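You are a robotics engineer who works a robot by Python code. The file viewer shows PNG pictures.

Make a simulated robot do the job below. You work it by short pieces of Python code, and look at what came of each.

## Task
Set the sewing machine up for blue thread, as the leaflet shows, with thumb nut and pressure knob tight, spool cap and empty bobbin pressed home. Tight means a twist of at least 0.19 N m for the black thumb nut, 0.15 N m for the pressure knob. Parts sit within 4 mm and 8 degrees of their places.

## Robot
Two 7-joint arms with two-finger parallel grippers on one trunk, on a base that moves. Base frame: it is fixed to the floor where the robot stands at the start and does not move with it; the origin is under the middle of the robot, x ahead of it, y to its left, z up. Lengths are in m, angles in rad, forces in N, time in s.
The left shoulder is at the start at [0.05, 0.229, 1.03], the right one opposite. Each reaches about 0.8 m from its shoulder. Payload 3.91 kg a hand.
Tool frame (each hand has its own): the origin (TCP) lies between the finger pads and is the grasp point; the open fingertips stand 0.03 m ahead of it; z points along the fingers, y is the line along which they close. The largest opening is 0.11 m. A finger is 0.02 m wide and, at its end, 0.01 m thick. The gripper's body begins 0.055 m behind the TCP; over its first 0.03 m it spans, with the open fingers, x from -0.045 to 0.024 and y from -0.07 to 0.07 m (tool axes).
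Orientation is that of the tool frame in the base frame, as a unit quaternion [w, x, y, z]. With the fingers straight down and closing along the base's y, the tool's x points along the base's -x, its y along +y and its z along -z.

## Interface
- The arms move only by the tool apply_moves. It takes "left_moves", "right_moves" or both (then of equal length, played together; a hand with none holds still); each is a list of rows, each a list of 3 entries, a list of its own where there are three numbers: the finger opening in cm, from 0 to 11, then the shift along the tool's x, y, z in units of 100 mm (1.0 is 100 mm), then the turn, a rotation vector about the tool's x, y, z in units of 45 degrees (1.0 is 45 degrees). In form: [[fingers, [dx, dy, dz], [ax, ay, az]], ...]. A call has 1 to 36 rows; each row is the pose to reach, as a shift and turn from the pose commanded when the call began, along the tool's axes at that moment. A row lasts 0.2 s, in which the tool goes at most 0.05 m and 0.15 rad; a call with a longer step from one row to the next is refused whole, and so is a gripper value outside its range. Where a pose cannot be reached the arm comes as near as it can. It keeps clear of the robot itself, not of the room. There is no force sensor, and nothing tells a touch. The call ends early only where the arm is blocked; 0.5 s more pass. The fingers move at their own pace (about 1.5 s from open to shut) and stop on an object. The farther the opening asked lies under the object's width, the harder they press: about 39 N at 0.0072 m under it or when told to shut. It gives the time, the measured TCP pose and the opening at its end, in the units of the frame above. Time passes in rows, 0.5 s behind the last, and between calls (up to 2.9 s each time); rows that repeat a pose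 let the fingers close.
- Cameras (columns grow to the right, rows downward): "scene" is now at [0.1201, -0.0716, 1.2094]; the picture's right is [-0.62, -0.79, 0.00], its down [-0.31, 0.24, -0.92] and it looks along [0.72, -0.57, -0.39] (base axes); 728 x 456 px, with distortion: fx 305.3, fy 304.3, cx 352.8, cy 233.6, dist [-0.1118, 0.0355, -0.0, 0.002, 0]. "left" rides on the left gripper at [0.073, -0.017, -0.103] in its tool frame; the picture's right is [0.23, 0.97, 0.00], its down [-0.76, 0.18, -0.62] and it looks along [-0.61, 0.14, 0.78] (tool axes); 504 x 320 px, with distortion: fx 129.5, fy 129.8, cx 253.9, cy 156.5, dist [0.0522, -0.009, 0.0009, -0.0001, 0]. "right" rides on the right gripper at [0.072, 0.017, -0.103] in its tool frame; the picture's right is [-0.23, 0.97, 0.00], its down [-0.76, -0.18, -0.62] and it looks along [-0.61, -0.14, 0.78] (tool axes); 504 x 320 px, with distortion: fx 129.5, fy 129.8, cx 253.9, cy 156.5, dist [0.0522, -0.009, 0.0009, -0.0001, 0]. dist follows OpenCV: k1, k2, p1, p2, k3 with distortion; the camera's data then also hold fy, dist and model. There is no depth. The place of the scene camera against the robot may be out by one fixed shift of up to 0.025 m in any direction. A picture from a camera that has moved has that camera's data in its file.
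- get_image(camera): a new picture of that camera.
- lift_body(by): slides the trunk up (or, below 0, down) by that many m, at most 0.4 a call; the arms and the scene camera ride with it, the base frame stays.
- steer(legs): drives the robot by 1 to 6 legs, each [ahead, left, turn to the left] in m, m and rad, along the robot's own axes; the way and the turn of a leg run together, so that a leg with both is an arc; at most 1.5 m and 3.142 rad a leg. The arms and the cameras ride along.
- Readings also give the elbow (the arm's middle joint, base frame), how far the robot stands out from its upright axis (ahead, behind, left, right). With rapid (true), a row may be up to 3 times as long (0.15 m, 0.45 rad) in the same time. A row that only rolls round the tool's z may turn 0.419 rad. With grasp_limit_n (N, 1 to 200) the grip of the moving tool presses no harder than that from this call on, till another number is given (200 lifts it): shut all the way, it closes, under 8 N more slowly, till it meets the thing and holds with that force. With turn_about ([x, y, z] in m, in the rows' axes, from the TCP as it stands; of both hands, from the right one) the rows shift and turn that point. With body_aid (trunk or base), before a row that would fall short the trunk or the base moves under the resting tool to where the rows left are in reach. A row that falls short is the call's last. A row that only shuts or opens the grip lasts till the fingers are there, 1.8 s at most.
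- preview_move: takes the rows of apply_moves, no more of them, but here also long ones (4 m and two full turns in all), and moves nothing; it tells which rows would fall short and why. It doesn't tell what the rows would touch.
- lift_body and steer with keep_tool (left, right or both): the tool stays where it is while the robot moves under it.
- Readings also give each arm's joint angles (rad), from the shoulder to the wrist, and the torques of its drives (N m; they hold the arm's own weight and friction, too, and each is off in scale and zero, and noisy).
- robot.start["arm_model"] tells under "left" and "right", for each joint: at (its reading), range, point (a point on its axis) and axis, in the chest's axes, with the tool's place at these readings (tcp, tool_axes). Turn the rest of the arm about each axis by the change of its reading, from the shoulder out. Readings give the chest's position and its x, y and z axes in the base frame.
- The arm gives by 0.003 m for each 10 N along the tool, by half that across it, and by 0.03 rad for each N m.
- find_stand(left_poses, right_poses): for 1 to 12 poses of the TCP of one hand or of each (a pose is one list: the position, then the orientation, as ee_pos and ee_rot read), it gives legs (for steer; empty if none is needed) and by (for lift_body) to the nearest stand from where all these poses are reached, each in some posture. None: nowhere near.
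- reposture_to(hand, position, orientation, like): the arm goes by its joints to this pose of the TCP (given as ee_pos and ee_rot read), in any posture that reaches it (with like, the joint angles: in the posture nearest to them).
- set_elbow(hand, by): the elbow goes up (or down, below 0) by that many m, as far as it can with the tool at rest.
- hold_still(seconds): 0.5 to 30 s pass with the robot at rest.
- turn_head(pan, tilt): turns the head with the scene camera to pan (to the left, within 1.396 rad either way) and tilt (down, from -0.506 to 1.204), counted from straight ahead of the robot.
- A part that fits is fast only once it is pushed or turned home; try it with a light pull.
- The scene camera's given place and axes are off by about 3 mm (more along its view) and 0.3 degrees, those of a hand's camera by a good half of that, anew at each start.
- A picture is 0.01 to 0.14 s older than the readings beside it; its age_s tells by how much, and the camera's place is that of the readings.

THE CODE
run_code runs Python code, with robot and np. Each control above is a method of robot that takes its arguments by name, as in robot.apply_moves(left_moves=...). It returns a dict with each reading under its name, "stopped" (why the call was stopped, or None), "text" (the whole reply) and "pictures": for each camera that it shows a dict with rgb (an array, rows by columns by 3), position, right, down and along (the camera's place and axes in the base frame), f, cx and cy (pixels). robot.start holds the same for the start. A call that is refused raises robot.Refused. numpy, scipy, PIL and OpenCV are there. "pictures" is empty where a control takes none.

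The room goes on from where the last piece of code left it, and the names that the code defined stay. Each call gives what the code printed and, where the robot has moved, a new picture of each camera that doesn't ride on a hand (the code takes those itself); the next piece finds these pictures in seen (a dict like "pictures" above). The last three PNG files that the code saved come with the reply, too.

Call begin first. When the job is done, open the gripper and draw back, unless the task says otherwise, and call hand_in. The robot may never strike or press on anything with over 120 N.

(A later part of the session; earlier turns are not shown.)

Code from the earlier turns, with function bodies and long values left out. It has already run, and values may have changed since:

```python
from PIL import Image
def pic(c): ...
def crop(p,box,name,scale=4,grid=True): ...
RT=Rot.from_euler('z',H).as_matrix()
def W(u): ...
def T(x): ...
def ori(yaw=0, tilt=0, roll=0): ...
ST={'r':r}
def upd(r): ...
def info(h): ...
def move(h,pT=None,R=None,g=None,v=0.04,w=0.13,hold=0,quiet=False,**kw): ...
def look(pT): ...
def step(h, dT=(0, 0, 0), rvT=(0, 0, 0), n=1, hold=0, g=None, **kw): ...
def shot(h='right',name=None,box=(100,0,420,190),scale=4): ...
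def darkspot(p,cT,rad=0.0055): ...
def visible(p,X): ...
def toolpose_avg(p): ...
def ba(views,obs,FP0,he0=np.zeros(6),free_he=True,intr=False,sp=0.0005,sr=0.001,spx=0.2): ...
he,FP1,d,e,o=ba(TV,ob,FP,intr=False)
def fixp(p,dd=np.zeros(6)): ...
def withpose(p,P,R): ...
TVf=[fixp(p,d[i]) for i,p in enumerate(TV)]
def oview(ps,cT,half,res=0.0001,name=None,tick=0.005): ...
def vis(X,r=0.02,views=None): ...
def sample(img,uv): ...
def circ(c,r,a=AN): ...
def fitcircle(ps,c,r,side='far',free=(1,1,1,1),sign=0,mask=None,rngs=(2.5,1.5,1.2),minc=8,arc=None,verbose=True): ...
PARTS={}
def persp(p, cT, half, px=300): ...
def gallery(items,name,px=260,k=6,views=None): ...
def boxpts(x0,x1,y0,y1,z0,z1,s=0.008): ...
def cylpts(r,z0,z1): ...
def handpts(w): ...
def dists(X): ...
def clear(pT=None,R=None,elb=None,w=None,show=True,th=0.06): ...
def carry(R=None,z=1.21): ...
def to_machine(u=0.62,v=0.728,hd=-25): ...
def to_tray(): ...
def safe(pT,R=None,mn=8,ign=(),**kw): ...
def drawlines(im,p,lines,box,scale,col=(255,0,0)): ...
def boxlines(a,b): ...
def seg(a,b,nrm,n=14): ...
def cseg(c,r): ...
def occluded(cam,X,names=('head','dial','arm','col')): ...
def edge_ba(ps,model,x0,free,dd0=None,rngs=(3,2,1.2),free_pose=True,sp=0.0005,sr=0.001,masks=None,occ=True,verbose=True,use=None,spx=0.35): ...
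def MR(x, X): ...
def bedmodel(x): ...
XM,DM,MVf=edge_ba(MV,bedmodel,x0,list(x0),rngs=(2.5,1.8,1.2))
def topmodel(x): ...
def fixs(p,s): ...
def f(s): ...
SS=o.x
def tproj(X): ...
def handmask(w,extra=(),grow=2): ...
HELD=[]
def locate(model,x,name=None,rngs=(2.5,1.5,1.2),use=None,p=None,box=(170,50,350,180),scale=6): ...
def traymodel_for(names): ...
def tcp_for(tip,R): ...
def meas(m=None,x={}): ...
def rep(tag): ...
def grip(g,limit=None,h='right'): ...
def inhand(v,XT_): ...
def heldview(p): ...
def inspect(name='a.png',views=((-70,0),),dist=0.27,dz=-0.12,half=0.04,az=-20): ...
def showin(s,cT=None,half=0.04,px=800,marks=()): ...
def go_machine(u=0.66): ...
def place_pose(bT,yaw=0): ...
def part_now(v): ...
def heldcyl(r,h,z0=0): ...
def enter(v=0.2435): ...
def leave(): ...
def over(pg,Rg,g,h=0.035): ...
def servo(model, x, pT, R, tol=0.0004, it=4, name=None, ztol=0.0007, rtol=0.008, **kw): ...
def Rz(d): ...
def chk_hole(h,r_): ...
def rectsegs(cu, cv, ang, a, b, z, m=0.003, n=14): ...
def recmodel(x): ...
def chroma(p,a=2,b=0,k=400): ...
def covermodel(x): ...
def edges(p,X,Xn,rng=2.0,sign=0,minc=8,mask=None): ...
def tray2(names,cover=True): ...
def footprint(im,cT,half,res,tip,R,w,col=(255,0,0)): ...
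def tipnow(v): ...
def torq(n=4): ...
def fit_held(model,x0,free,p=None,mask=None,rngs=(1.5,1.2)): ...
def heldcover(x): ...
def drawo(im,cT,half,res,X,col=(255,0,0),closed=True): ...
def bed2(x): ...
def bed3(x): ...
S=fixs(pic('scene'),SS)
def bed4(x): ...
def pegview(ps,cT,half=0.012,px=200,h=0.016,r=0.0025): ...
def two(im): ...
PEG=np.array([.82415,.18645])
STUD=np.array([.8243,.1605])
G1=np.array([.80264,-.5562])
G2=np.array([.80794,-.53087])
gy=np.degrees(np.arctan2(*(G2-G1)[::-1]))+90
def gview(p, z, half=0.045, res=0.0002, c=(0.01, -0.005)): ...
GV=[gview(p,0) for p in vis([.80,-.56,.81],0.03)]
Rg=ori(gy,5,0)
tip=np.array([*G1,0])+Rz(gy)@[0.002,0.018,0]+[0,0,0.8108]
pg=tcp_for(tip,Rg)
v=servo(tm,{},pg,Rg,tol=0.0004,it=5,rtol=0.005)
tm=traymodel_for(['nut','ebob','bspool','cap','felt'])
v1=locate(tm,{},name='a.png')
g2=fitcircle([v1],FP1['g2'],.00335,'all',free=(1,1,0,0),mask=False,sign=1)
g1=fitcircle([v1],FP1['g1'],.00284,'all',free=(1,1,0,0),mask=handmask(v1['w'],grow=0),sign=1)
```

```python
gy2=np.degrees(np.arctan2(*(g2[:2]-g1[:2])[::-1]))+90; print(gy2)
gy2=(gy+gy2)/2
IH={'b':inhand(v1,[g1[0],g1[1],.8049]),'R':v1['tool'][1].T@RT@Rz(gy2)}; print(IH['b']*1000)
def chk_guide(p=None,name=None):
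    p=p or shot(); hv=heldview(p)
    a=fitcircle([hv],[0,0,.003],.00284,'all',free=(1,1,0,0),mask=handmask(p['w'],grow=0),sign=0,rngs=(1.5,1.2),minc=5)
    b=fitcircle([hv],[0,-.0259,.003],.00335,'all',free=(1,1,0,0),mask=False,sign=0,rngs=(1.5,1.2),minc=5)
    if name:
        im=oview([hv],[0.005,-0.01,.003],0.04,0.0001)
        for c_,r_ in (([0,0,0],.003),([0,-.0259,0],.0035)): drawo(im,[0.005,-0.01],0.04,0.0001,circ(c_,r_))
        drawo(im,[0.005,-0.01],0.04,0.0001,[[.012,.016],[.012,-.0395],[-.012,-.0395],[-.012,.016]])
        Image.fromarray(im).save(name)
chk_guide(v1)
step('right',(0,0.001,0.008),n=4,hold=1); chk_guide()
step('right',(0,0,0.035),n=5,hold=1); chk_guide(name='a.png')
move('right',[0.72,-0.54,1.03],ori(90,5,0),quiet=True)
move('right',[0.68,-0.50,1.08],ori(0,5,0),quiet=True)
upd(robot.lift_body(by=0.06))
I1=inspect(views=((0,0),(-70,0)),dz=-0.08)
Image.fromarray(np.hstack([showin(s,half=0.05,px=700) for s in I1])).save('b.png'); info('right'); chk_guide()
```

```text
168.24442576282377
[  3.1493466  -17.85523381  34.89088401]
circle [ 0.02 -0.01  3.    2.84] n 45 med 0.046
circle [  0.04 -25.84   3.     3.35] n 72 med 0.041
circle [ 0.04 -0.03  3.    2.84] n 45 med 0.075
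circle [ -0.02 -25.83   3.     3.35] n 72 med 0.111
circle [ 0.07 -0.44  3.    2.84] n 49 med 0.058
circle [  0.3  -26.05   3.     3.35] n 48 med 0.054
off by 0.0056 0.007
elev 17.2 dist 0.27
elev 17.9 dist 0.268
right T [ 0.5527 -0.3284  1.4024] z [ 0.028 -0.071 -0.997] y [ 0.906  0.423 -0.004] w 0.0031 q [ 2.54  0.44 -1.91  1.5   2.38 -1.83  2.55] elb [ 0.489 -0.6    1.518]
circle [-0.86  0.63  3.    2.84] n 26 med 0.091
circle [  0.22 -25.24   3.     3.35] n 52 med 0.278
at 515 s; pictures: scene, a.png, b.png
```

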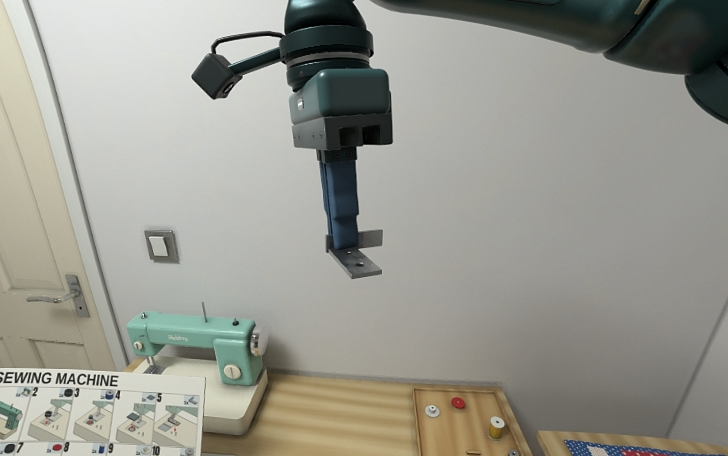

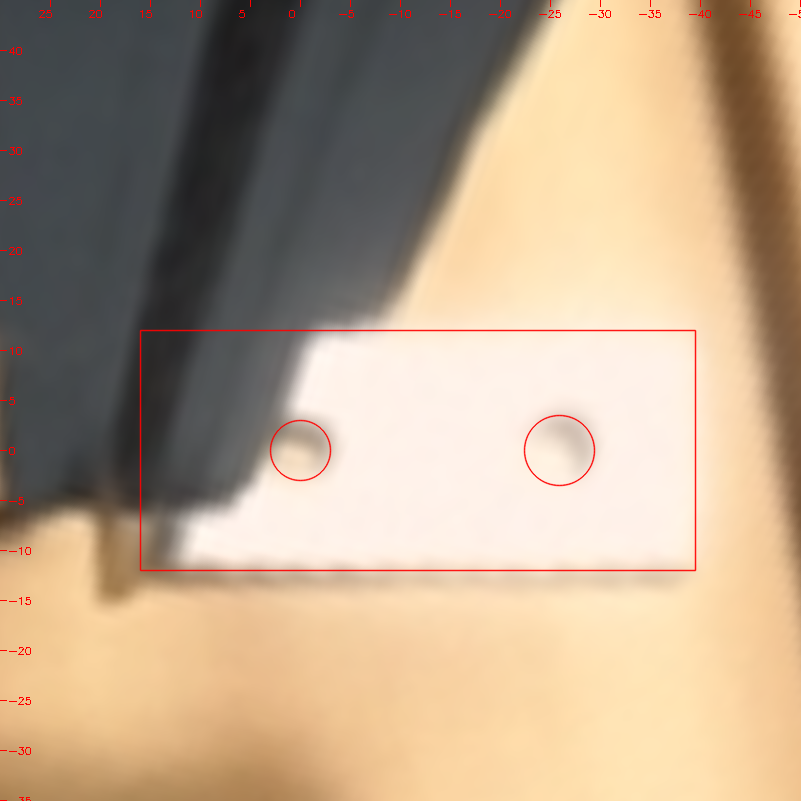

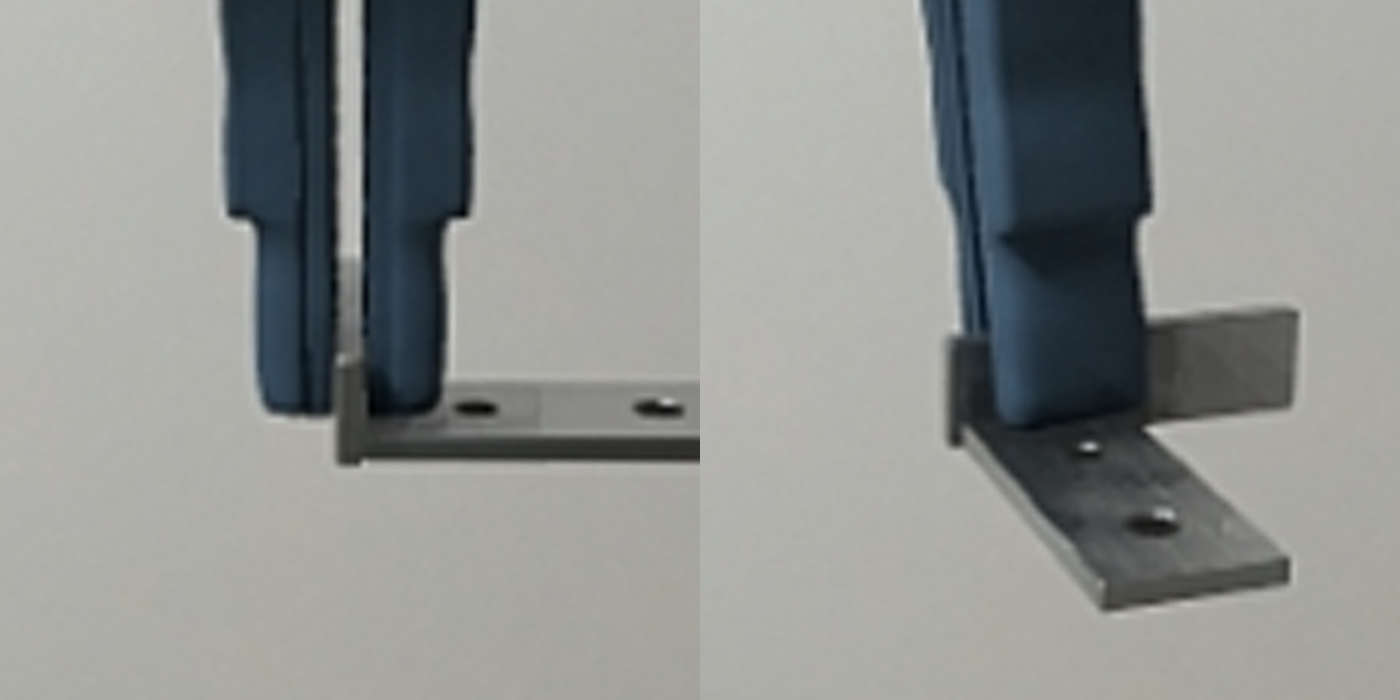

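```python
carry(ori(10,5,0)); go_machine(); look([0.85,0.2,0.92])
HELD[:]=[boxpts(-.012,.012,-.04,.02,0,.003)@IH['R'].T+IH['b'],boxpts(-.014,.04,.016,.02,0,.014)@IH['R'].T+IH['b']]
enter(0.2045)
yg=np.degrees(np.arctan2(*(STUD-PEG)[::-1]))+90; print(yg)
pp,Rp=place_pose([*PEG,0.879],yg); print(pp,T(Rp[:,2]))
safe(pp+[-0.008,0,0.015],Rp,mn=7,quiet=True); clear()
safe(pp+[0,0,0.002],Rp,mn=5,hold=1);clear()
v=servo(bed4,XM,pp,Rp,tol=0.0003,name='a.png',it=6,rtol=0.006)
print(part_now(v)); clear(); chk_guide(v,'b.png')
S=fixs(pic('scene'),SS); Image.fromarray(persp(S,[0.83,0.18,0.90],0.08,800)[0]).save('c.png')
```

```text
off by 0.0035 0.006
right T [ 0.6325 -0.5782  1.2104] z [ 0.092  0.013 -0.996] y [-0.174  0.985 -0.003] w 0.0031 q [ 2.32  1.44 -1.96  2.07  1.75 -1.78  0.88] elb [ 0.463 -0.826  1.316]
body (array([ 0.116, -0.382]), np.float64(25.2), 1.2819) [0.398, 0.295, 0.439, 0.597]
body (array([0.116, 0.776]), np.float64(-25.7), 1.2815) [0.399, 0.295, 0.438, 0.598]
body (array([0.656, 0.741]), np.float64(-25.2), 1.2829) [0.399, 0.295, 0.438, 0.598]
body (array([0.661, 0.73 ]), np.float64(-25.3), 1.2827) [0.399, 0.295, 0.438, 0.598]
right T [0.8194 0.2347 1.2106] z [ 0.066 -0.061 -0.996] y [ 0.646  0.763 -0.004] w 0.0031 q [ 2.32  1.44 -1.96  2.07  1.75 -1.78  0.89] elb [0.519 0.205 1.316]
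clear mm {}
clear mm {'leaf': 24, 'head': 34, 'tpin': 37, 'arm': 38, 'dial': 44}
0.33118578841533974
[0.82433392 0.20444147 0.91396247] [ 0.08303455 -0.00359309 -0.99654019]
clear mm {'tpin': 10, 'head': 24, 'dial': 25, 'leaf': 27, 'arm': 29, 'fore_leaf': 51}
Traceback (most recent call last):
  File "code77", line 8, in <module>
    safe(pp+[0,0,0.002],Rp,mn=5,hold=1);clear()
    ~~~~^^^^^^^^^^^^^^^^^^^^^^^^^^^^^^^
  File "code37", line 10, in safe
    if worst and min(worst.values())<mn: raise Exception('too close %s'%worst)
                                         ^^^^^^^^^^^^^^^^^^^^^^^^^^^^^^^^^^^^^
Exception: too close {'tpin': 4, 'dial': 11, 'head': 17, 'leaf': 28, 'arm': 22}
at 540 s; pictures: scene
```

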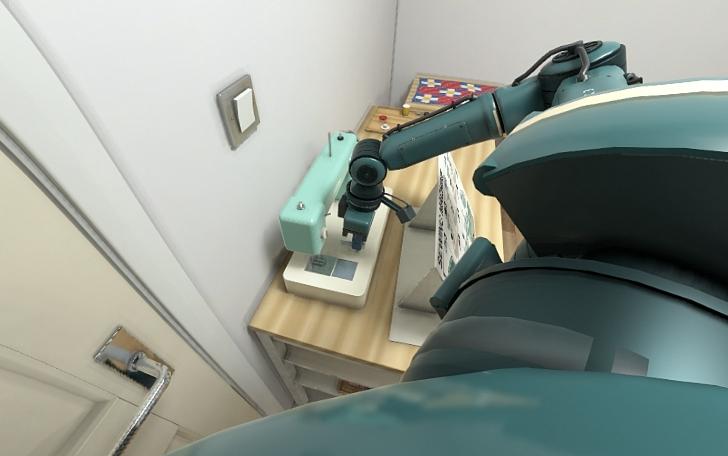

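```python
safe(pp+[-0.002,0,0.002],Rp,mn=3,hold=1,v=0.005);clear()
S=fixs(pic('scene'),SS); Image.fromarray(persp(S,[0.85,0.21,0.96],0.09,800)[0]).save('c.png')
v=servo(bed4,XM,pp,Rp,tol=0.0003,name='a.png',it=6,rtol=0.006)
print(part_now(v)); clear(); chk_guide(v,'b.png')
```

```text
off by 0.003 0.005
right T [0.8235 0.2017 0.9164] z [ 0.081  0.001 -0.997] y [-0.003  1.     0.001] w 0.0031 q [ 1.54  1.35 -2.13  1.84  1.38 -0.92  0.1 ] elb [0.553 0.198 1.271]
clear mm {'tpin': 5, 'dial': 12, 'head': 18, 'arm': 23, 'leaf': 36, 'fore_leaf': 48}
 err mm [ 1.56  2.33 -2.21] mrad [-4.  -1.1 -1.9] corr [-0.3 -0.2  0.3]
 err mm [ 1.11 -0.86 -0.11] mrad [-4.1 -2.3 -2.7] corr [-0.4  0.2  0.7]
 err mm [ 0.61  0.16 -0.09] mrad [-3.4 -0.2 -1.9] corr [-0.3 -0.4  0.6]
 err mm [-0.29 -0.08 -0.81] mrad [-3.8 -0.5 -2.2] corr [ 0.1 -0.9 -0.5]
 err mm [0.47 0.05 0.38] mrad [-3.8 -1.4 -2. ] corr [-0.2 -0.2  0.4]
 err mm [-0.22 -0.06 -0.16] mrad [-3.4 -0.6 -2. ] corr [-0.5 -0.9  0.5]
(array([0.8244068 , 0.18650821, 0.87909917]), array([ 0.00063058, -0.00341577,  0.99999397]))
clear mm {'tpin': 5, 'dial': 10, 'head': 17, 'arm': 22, 'leaf': 38, 'fore_leaf': 46}
circle [-0.07  1.31  3.    2.84] n 33 med 0.222
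circle [ -0.1  -25.36   3.     3.35] n 72 med 0.226
at 544 s; pictures: scene, c.png, a.png, b.png
```

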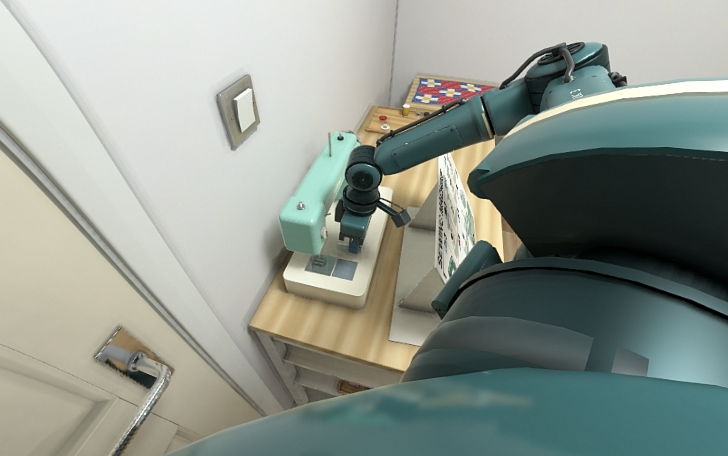

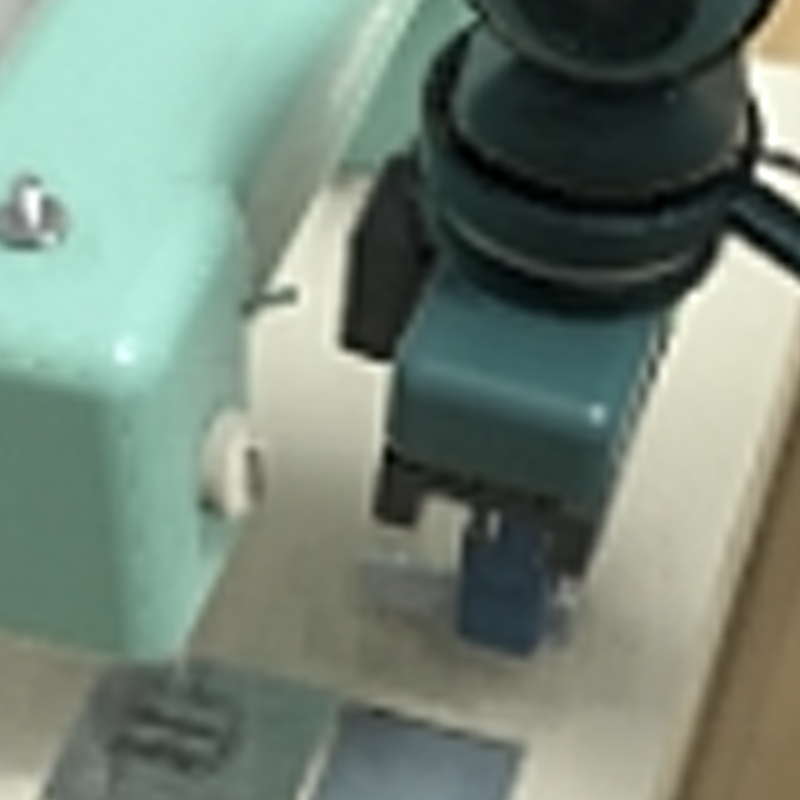

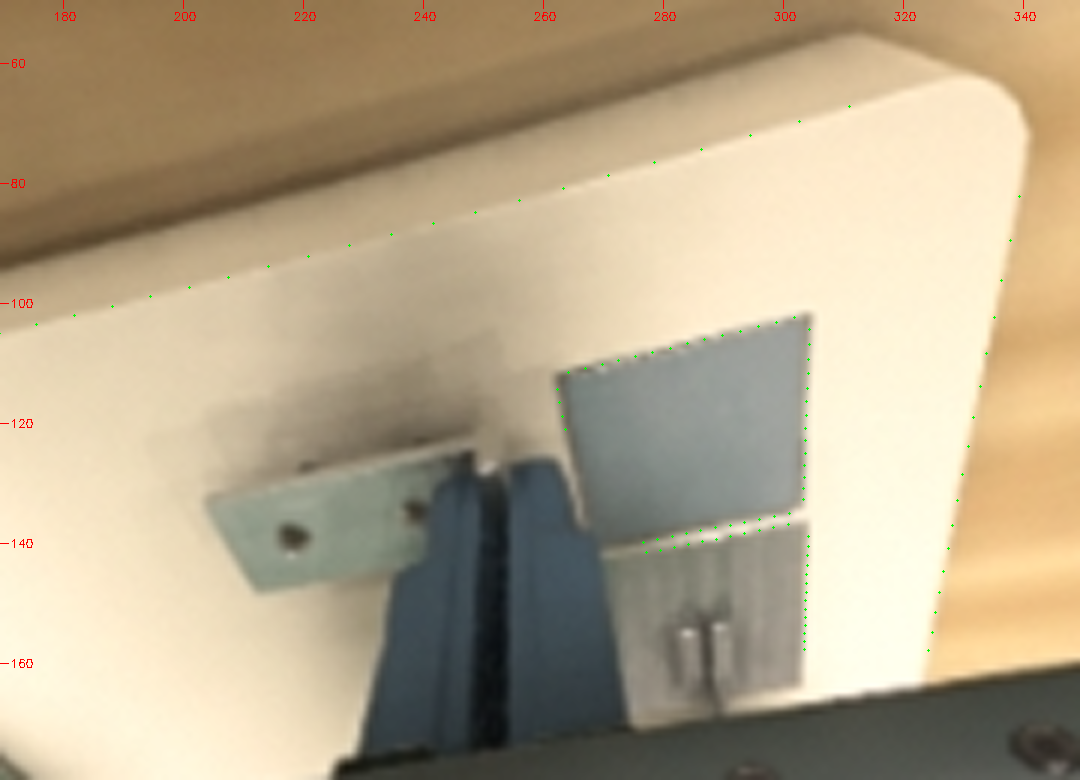

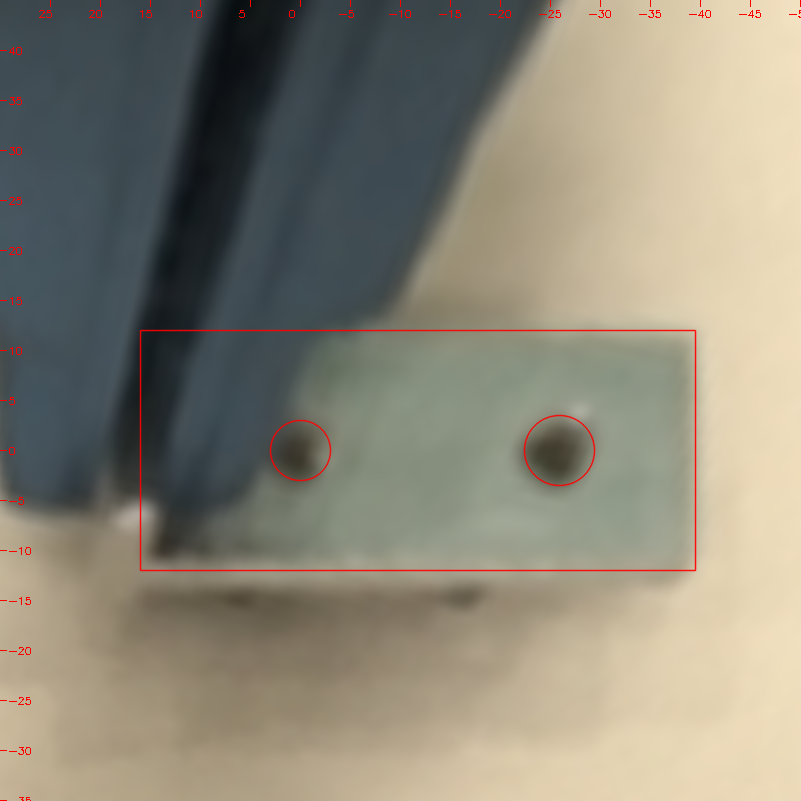

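```python
def descend(model,x,xy,zend,dz=0.0012,lagmax=0.0022,gain=0.6,off=np.zeros(3),maxn=60,lat=True,**kw):
    # lowers the held part's point (IH b + off) toward zend; returns (view, stalled)
    def pt(v): P,R=v['tool']; return T(P+R@(IH['b']+IH['R']@off))
    v=locate(model,x,**kw); zc=pt(v)[2]; log=[]
    for k in range(maxn):
        b=pt(v); e=np.array(xy)-b[:2]; lag=b[2]-zc
        log.append('%.1f(%.1f,%.1f|%.1f)'%(b[2]*1000,e[0]*1000,e[1]*1000,lag*1000))
        if lag>lagmax or zc<=zend-0.0002: break
        d=min(dz,zc-zend+0.0003)
        ee=e*gain if (lat and lag<0.0012) else e*0
        step('right',(ee[0],ee[1],-d),hold=1); zc-=d
        v=locate(model,x,**kw)
    print(' '.join(log)); ST['lag']=lag
    return v,lag>lagmax
v,st=descend(bed4,XM,STUD,0.8545,off=np.array([0,-.0259,0]))
print(st,part_now(v)); chk_guide(v,'b.png'); crop(v,(190,100,310,175),'a.png',9); clear()
```

```text
879.1(-0.3,-0.1|0.0) 877.9(-0.5,-0.1|0.0) 876.6(0.7,0.2|-0.0) 875.3(-0.6,-0.1|-0.2) 874.2(0.4,0.2|-0.1) 873.8(-0.4,0.0|0.8) 872.0(0.8,-0.6|0.2) 870.6(-0.4,0.2|-0.1) 869.4(-0.2,0.3|-0.1) 867.9(-0.2,0.1|-0.4) 867.7(-0.1,0.2|0.6) 865.6(0.7,0.2|-0.3) 865.2(-0.1,0.0|0.6) 863.9(0.2,-0.4|0.5) 862.4(-0.3,0.5|0.1) 861.2(-0.1,-0.4|0.1) 860.1(0.3,0.6|0.3) 859.0(0.2,-0.4|0.4) 858.2(-0.3,-0.4|0.7) 858.1(-0.4,-0.4|1.8) 858.2(-0.3,-0.4|3.1)
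True (array([0.82445146, 0.186781  , 0.85822903]), array([-0.00031378, -0.00244826,  0.99999695]))
circle [-0.98  1.05  3.    2.84] n 35 med 0.041
circle [  0.16 -24.9    3.     3.35] n 51 med 0.224
clear mm {'tpin': 7, 'dial': 8, 'head': 18, 'arm': 23, 'fore_leaf': 33, 'leaf': 47}
at 555 s; pictures: scene, b.png, a.png
```

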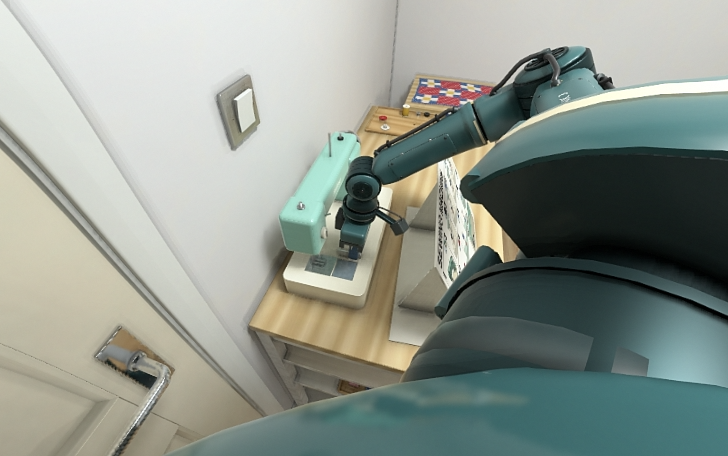

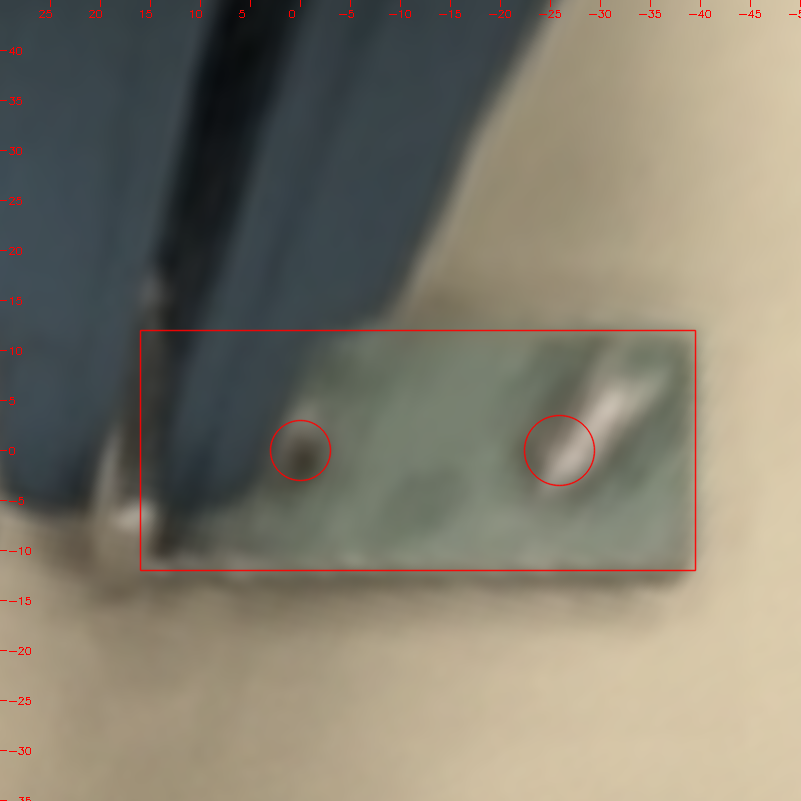

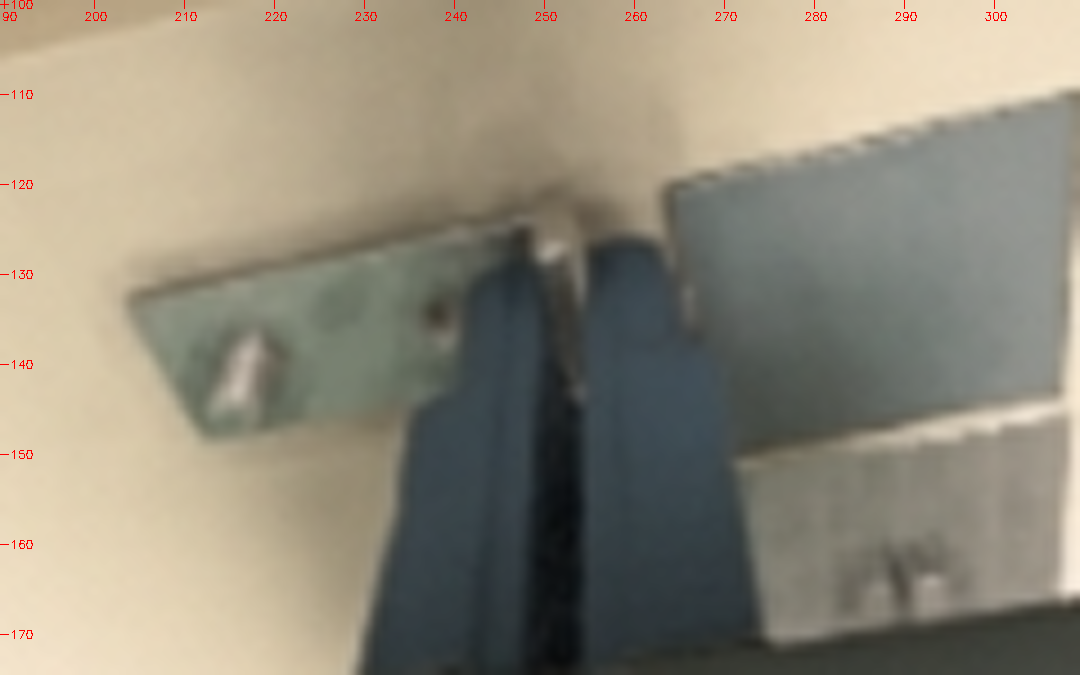

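```python
step('right',(0,0,0.0025),hold=1)
grip(0.85); HELD[:]=[]
step('right',(-0.001,0,0.014),n=4,hold=1)
safe([0.812,0.19,0.925],ori(0,6,0),hold=1,g=8,mn=5)
AV=[locate(bed4,XM)]
safe([0.81,0.17,0.99],ori(0,4,0),hold=1)
AV.append(locate(bed4,XM))
S=fixs(pic('scene'),SS)
Image.fromarray(np.hstack([persp(p,[0.83,0.185,0.86],0.05,520)[0] for p in AV+[S]])).save('b.png')
```

```text
width 0.0085
right T [0.8126 0.1894 0.9249] z [ 0.103  0.003 -0.995] y [-0.005  1.     0.002] w 0.0794 q [ 1.53  1.41 -2.09  1.84  1.4  -0.93  0.03] elb [0.535 0.201 1.273]
right T [0.8094 0.1699 0.989 ] z [ 0.072  0.004 -0.997] y [-0.004  1.     0.004] w 0.0794 q [ 1.64  1.49 -1.97  1.86  1.48 -1.17 -0.06] elb [0.515 0.205 1.278]
at 560 s; pictures: scene, b.png
```

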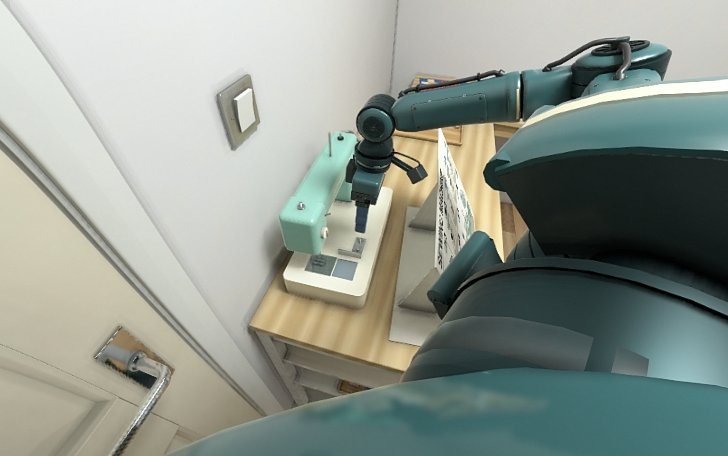

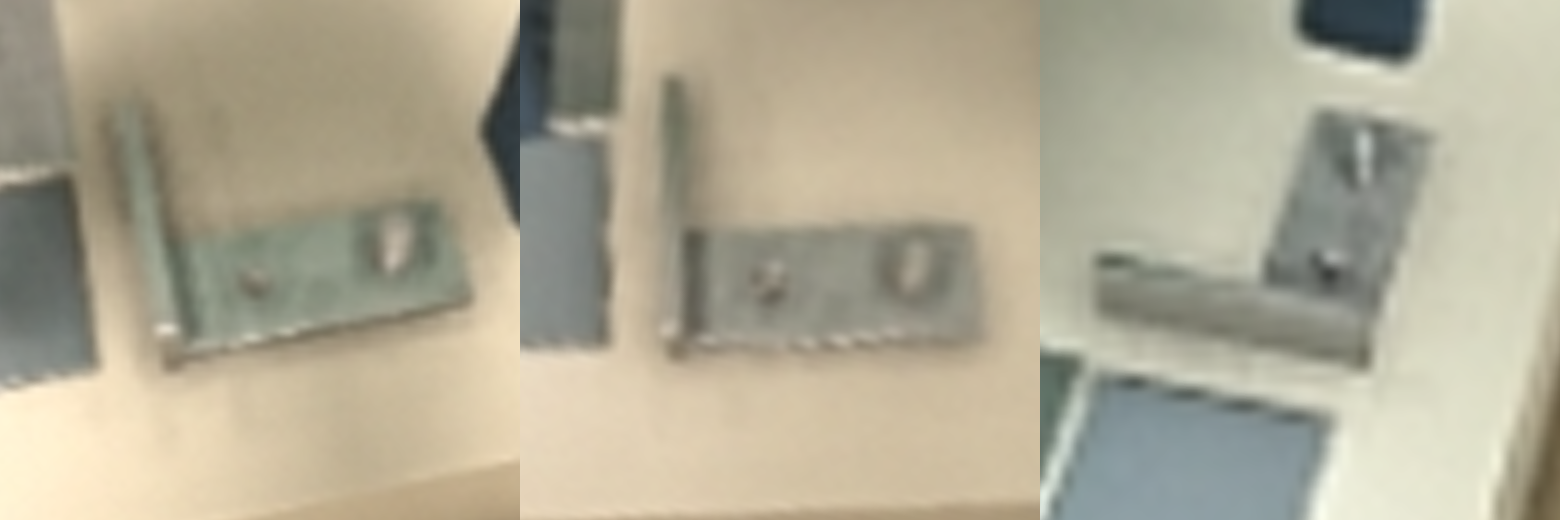

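```python
leave()
Rg=ori(87,0,0); c=PARTS['nut']
tip=np.array([.7347,-.6700,0.8108]); pg=tcp_for(tip,Rg)
move('right',[0.70,-0.60,1.08],ori(60,0,0),g=2.85)
over(pg,Rg,2.85,h=0.05)
tm=traymodel_for(['nut','ebob','bspool'])
v=servo(tm,{},pg+[0,0,0.012],Rg,name='a.png',tol=0.0004,rtol=0.005,it=5)
ims=[]
for p,z in ((v,0.8155),(TVf[0],0.8155),(TVf[14],0.8155)):
    cT=[0.74,-0.67,z]; im=oview([p],cT,0.05,0.0002,tick=0.01); footprint(im,cT,0.05,0.0002,tip,Rg,ST['r']['right_gripper_width']); ims.append(im)
Image.fromarray(np.hstack(ims)).save('b.png')
```

```text
right T [0.8229 0.2334 1.2118] z [ 0.162 -0.068 -0.984] y [ 0.344  0.939 -0.008] w 0.0794 q [ 1.93  1.5  -1.53  2.1   1.7  -1.75  0.53] elb [0.512 0.21  1.3  ]
body (array([0.657, 0.764]), np.float64(-25.3), 1.2829) [0.396, 0.295, 0.439, 0.598]
body (array([0.115, 0.756]), np.float64(26.2), 1.2824) [0.396, 0.295, 0.439, 0.598]
body (array([ 0.086, -0.382]), np.float64(24.0), 1.2819) [0.396, 0.295, 0.438, 0.598]
body (array([ 0.145, -0.382]), np.float64(24.7), 1.2825) [0.396, 0.295, 0.438, 0.598]
right T [ 0.7012 -0.5995  1.0783] z [-0.001  0.002 -1.   ] y [-0.87   0.493  0.002] w 0.0448 q [ 1.63  1.38 -1.68  1.78  1.57 -1.52 -0.22] elb [ 0.483 -0.805  1.284]
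right T [ 0.7337 -0.6719  0.8898] z [ 0.005 -0.004 -1.   ] y [-0.998  0.055 -0.005] w 0.0286 q [ 1.4   1.32 -1.86  1.45  1.58 -1.11 -0.95] elb [ 0.493 -0.798  1.217]
 err mm [  0.66   0.39 -37.08] mrad [2.7 4.1 2. ] corr [ 0.6  0.9 -0.5]
 err mm [-0.34 -1.05 -1.38] mrad [3.5 4.9 1.6] corr [ 0.1  1.5 -0.1]
 err mm [ 0.24  0.41 -0.39] mrad [2.4 4.4 2.3] corr [ 1.6  0.5 -0.2]
 err mm [-0.1  -0.75 -0.15] mrad [1.1 4.9 1.8] corr [ 1.1  0.7 -1.1]
 err mm [-0.91 -0.13  0.69] mrad [1.5 6.  2.2] corr [ 0.5  0.8 -0.2]
at 589 s; pictures: scene, a.png, b.png
```

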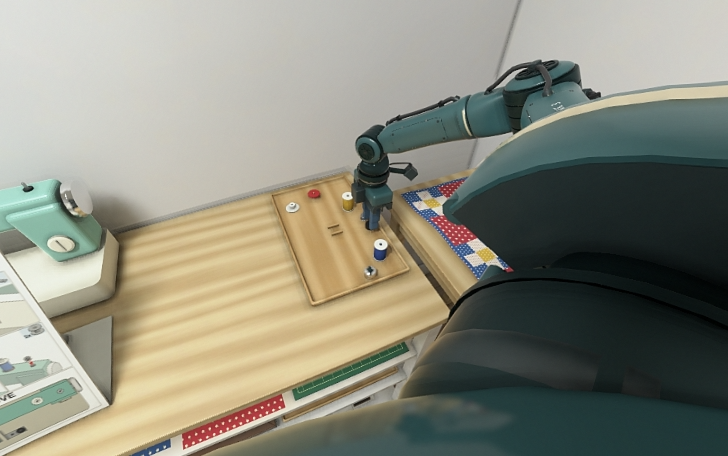

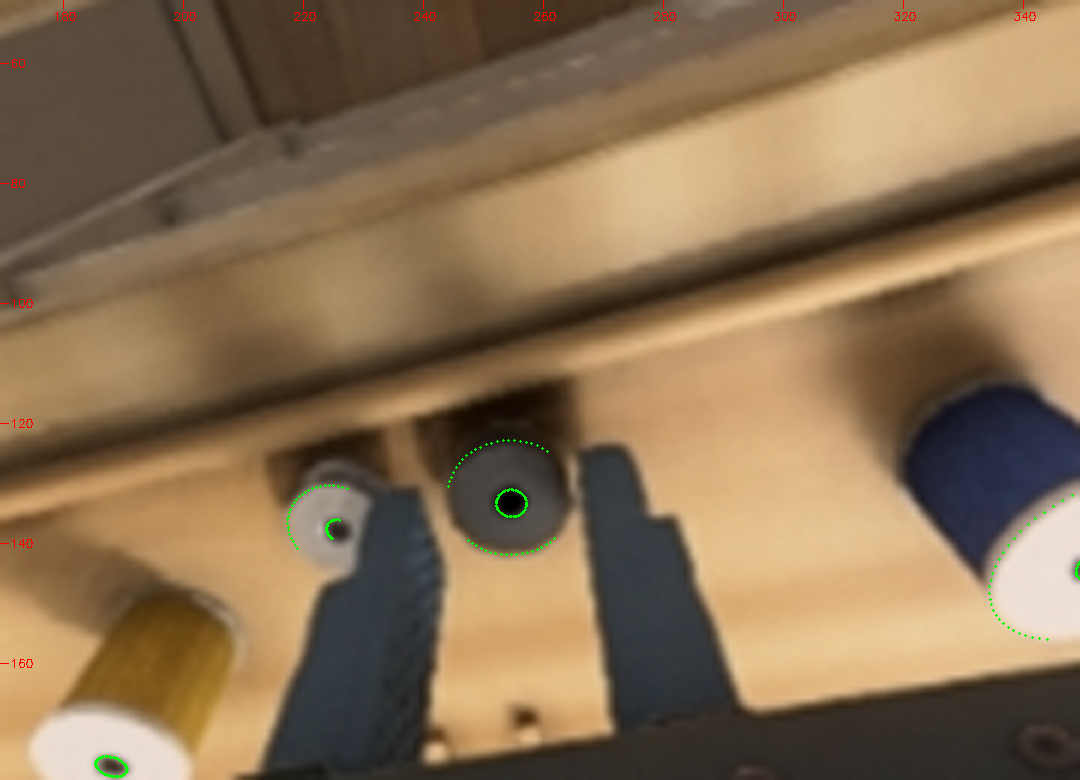

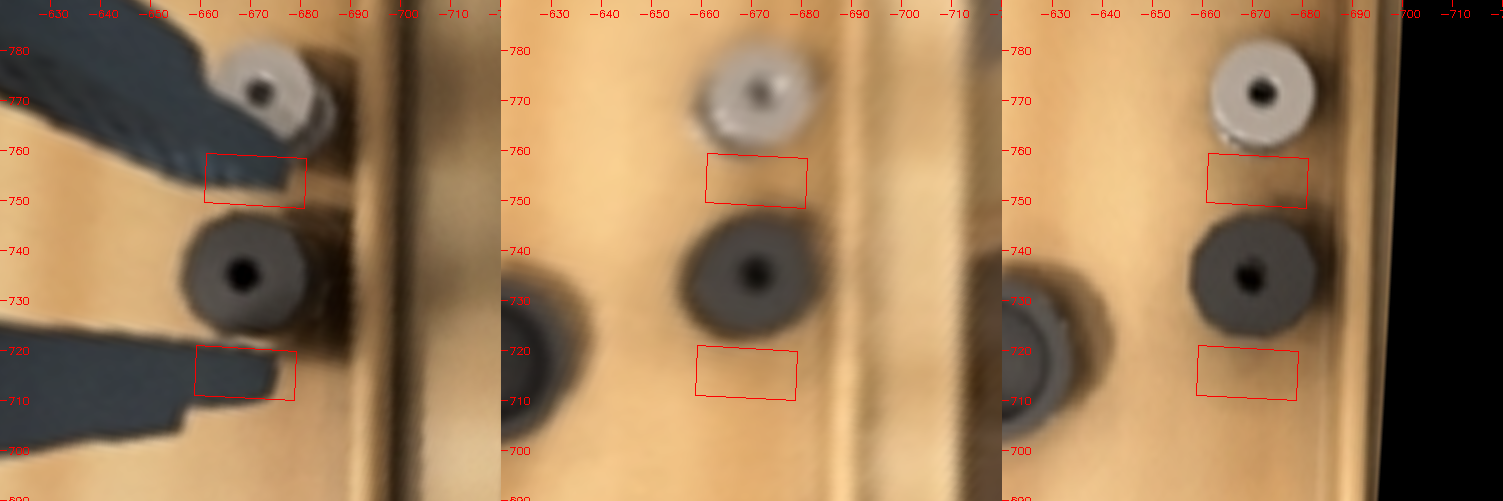

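```python
IH={'b':np.array([0,0,0.03]),'R':np.eye(3)}
v,st=descend(tm,{},tip[:2],tip[2],dz=0.002)
v=servo(tm,{},pg,Rg,tol=0.00035,it=5,rtol=0.007)
grip(0,20)
v1=locate(traymodel_for(['ebob','bspool']),{},name='a.png'); print((tipnow(v1)*1000).round(2),(tip*1000).round(2))
c2=fitcircle([v1],FP1['nut'],.003,'all',free=(1,1,0,0),mask=False,sign=1)
IH={'b':inhand(v1,[c2[0],c2[1],.805]),'R':v1['tool'][1].T@RT@Rz(87)}; print(IH['b']*1000)
```

```text
822.1(-0.9,-0.1|0.0) 820.5(0.3,0.3|0.4) 818.5(0.2,0.3|0.4) 816.5(0.2,0.3|0.4) 814.3(-0.1,-0.6|0.1) 812.8(-0.1,-0.4|0.7) 810.5(0.4,0.3|-0.0)
 err mm [0.35 0.32 0.34] mrad [2.9 4.6 1.3] corr [ 1.   0.9 -0.6]
 err mm [-0.02 -0.37  0.24] mrad [2.7 5.9 2.3] corr [ 0.4  0.2 -1.1]
 err mm [-1.03 -0.12  0.2 ] mrad [2.5 5.1 1. ] corr [ 0.5  1.3 -0.1]
 err mm [ 0.36  0.66 -0.9 ] mrad [3.5 5.  2.1] corr [ 1.   0.2 -0.4]
 err mm [-0.2  -0.34 -0.97] mrad [2.3 6.7 1.7] corr [ 0.3  0.3 -0.4]
width 0.0245
[ 735.03 -669.99  811.88] [ 734.7 -670.   810.8]
circle [ 734.46 -670.19  818.34    3.  ] n 72 med 0.137
[ 0.21337263  0.59476519 36.8763935 ]
at 596 s; pictures: scene, a.png
```

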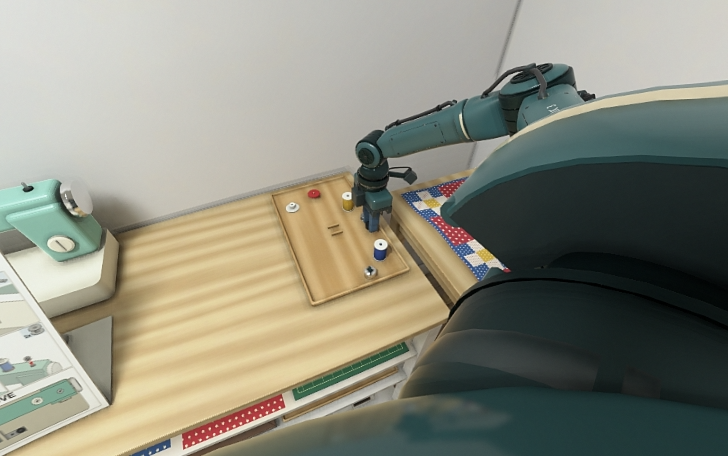

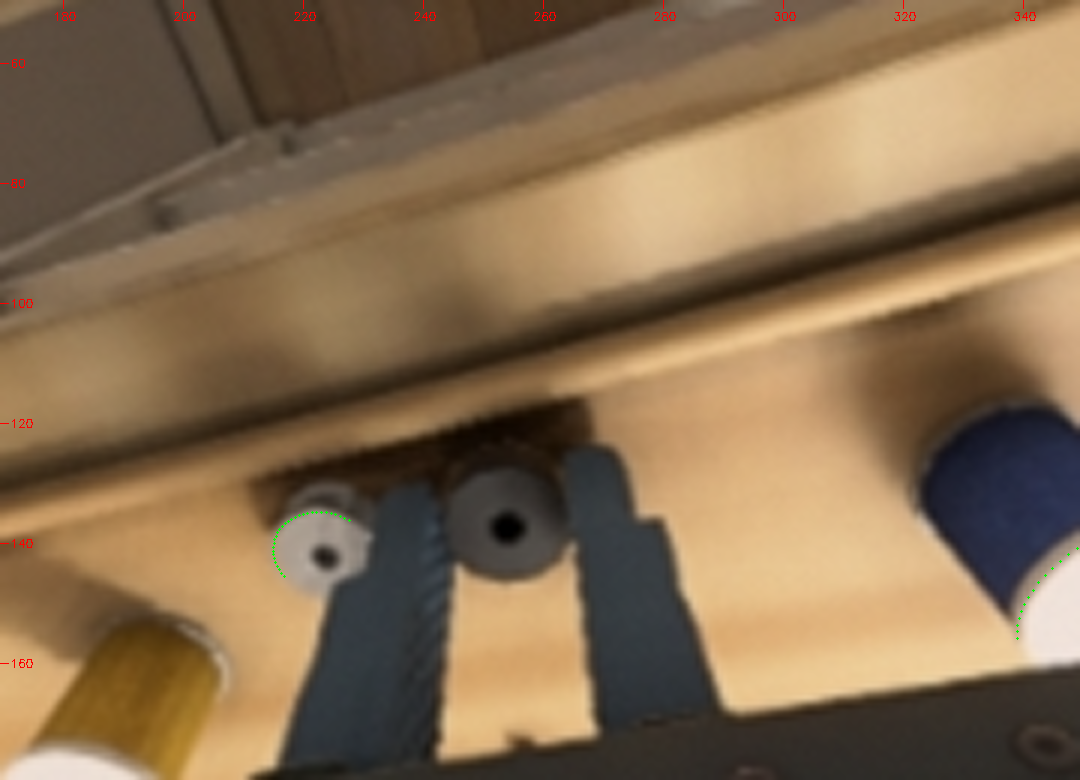

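```python
step('right',(0,0,0.05),n=8,hold=1); chk_hole(.0133,.003)
move('right',[0.70,-0.55,1.05],ori(10,0,0),quiet=True)
upd(robot.lift_body(by=0.06))
I1=inspect(views=((0,0),(-88,0)),dz=-0.07)
Image.fromarray(np.hstack([showin(s,half=0.03,px=700) for s in I1])).save('b.png'); info('right'); chk_hole(.0133,.003)
out=[]
for s in I1:
    P,R=s['hand']; box=np.array((230,0,480,270)); im=crop(s,box,None,3)
    def tl(b): return [(T(P+R@a),T(P+R@c)) for a,c in boxlines(*b)]
    drawlines(im,s,tl(([-.031,-.056,-.115],[.024,.056,-.055]))+tl(([-.045,-.035,-.115],[-.03,.035,-.065]))+tl(([-.01,-.0225,0],[.01,.0225,.03]))+tl(([.06,-.005,-.14],[.098,.04,-.098])),box,3); out.append(im)
Image.fromarray(np.hstack(out)).save('a.png')
```

```text
circle [ 0.06 -0.02 13.3   3.  ] n 72 med 0.238
off by 0.0038 0.008
elev 16.9 dist 0.263
elev 16.0 dist 0.268
right T [ 0.5529 -0.3301  1.4142] z [-0.009  0.001 -1.   ] y [ 0.993  0.115 -0.009] w 0.0245 q [ 2.64  0.44 -2.04  1.46  2.49 -1.77  2.77] elb [ 0.47  -0.608  1.529]
circle [-0.27 -0.45 13.3   3.  ] n 72 med 0.062
at 610 s; pictures: scene, b.png, a.png
```

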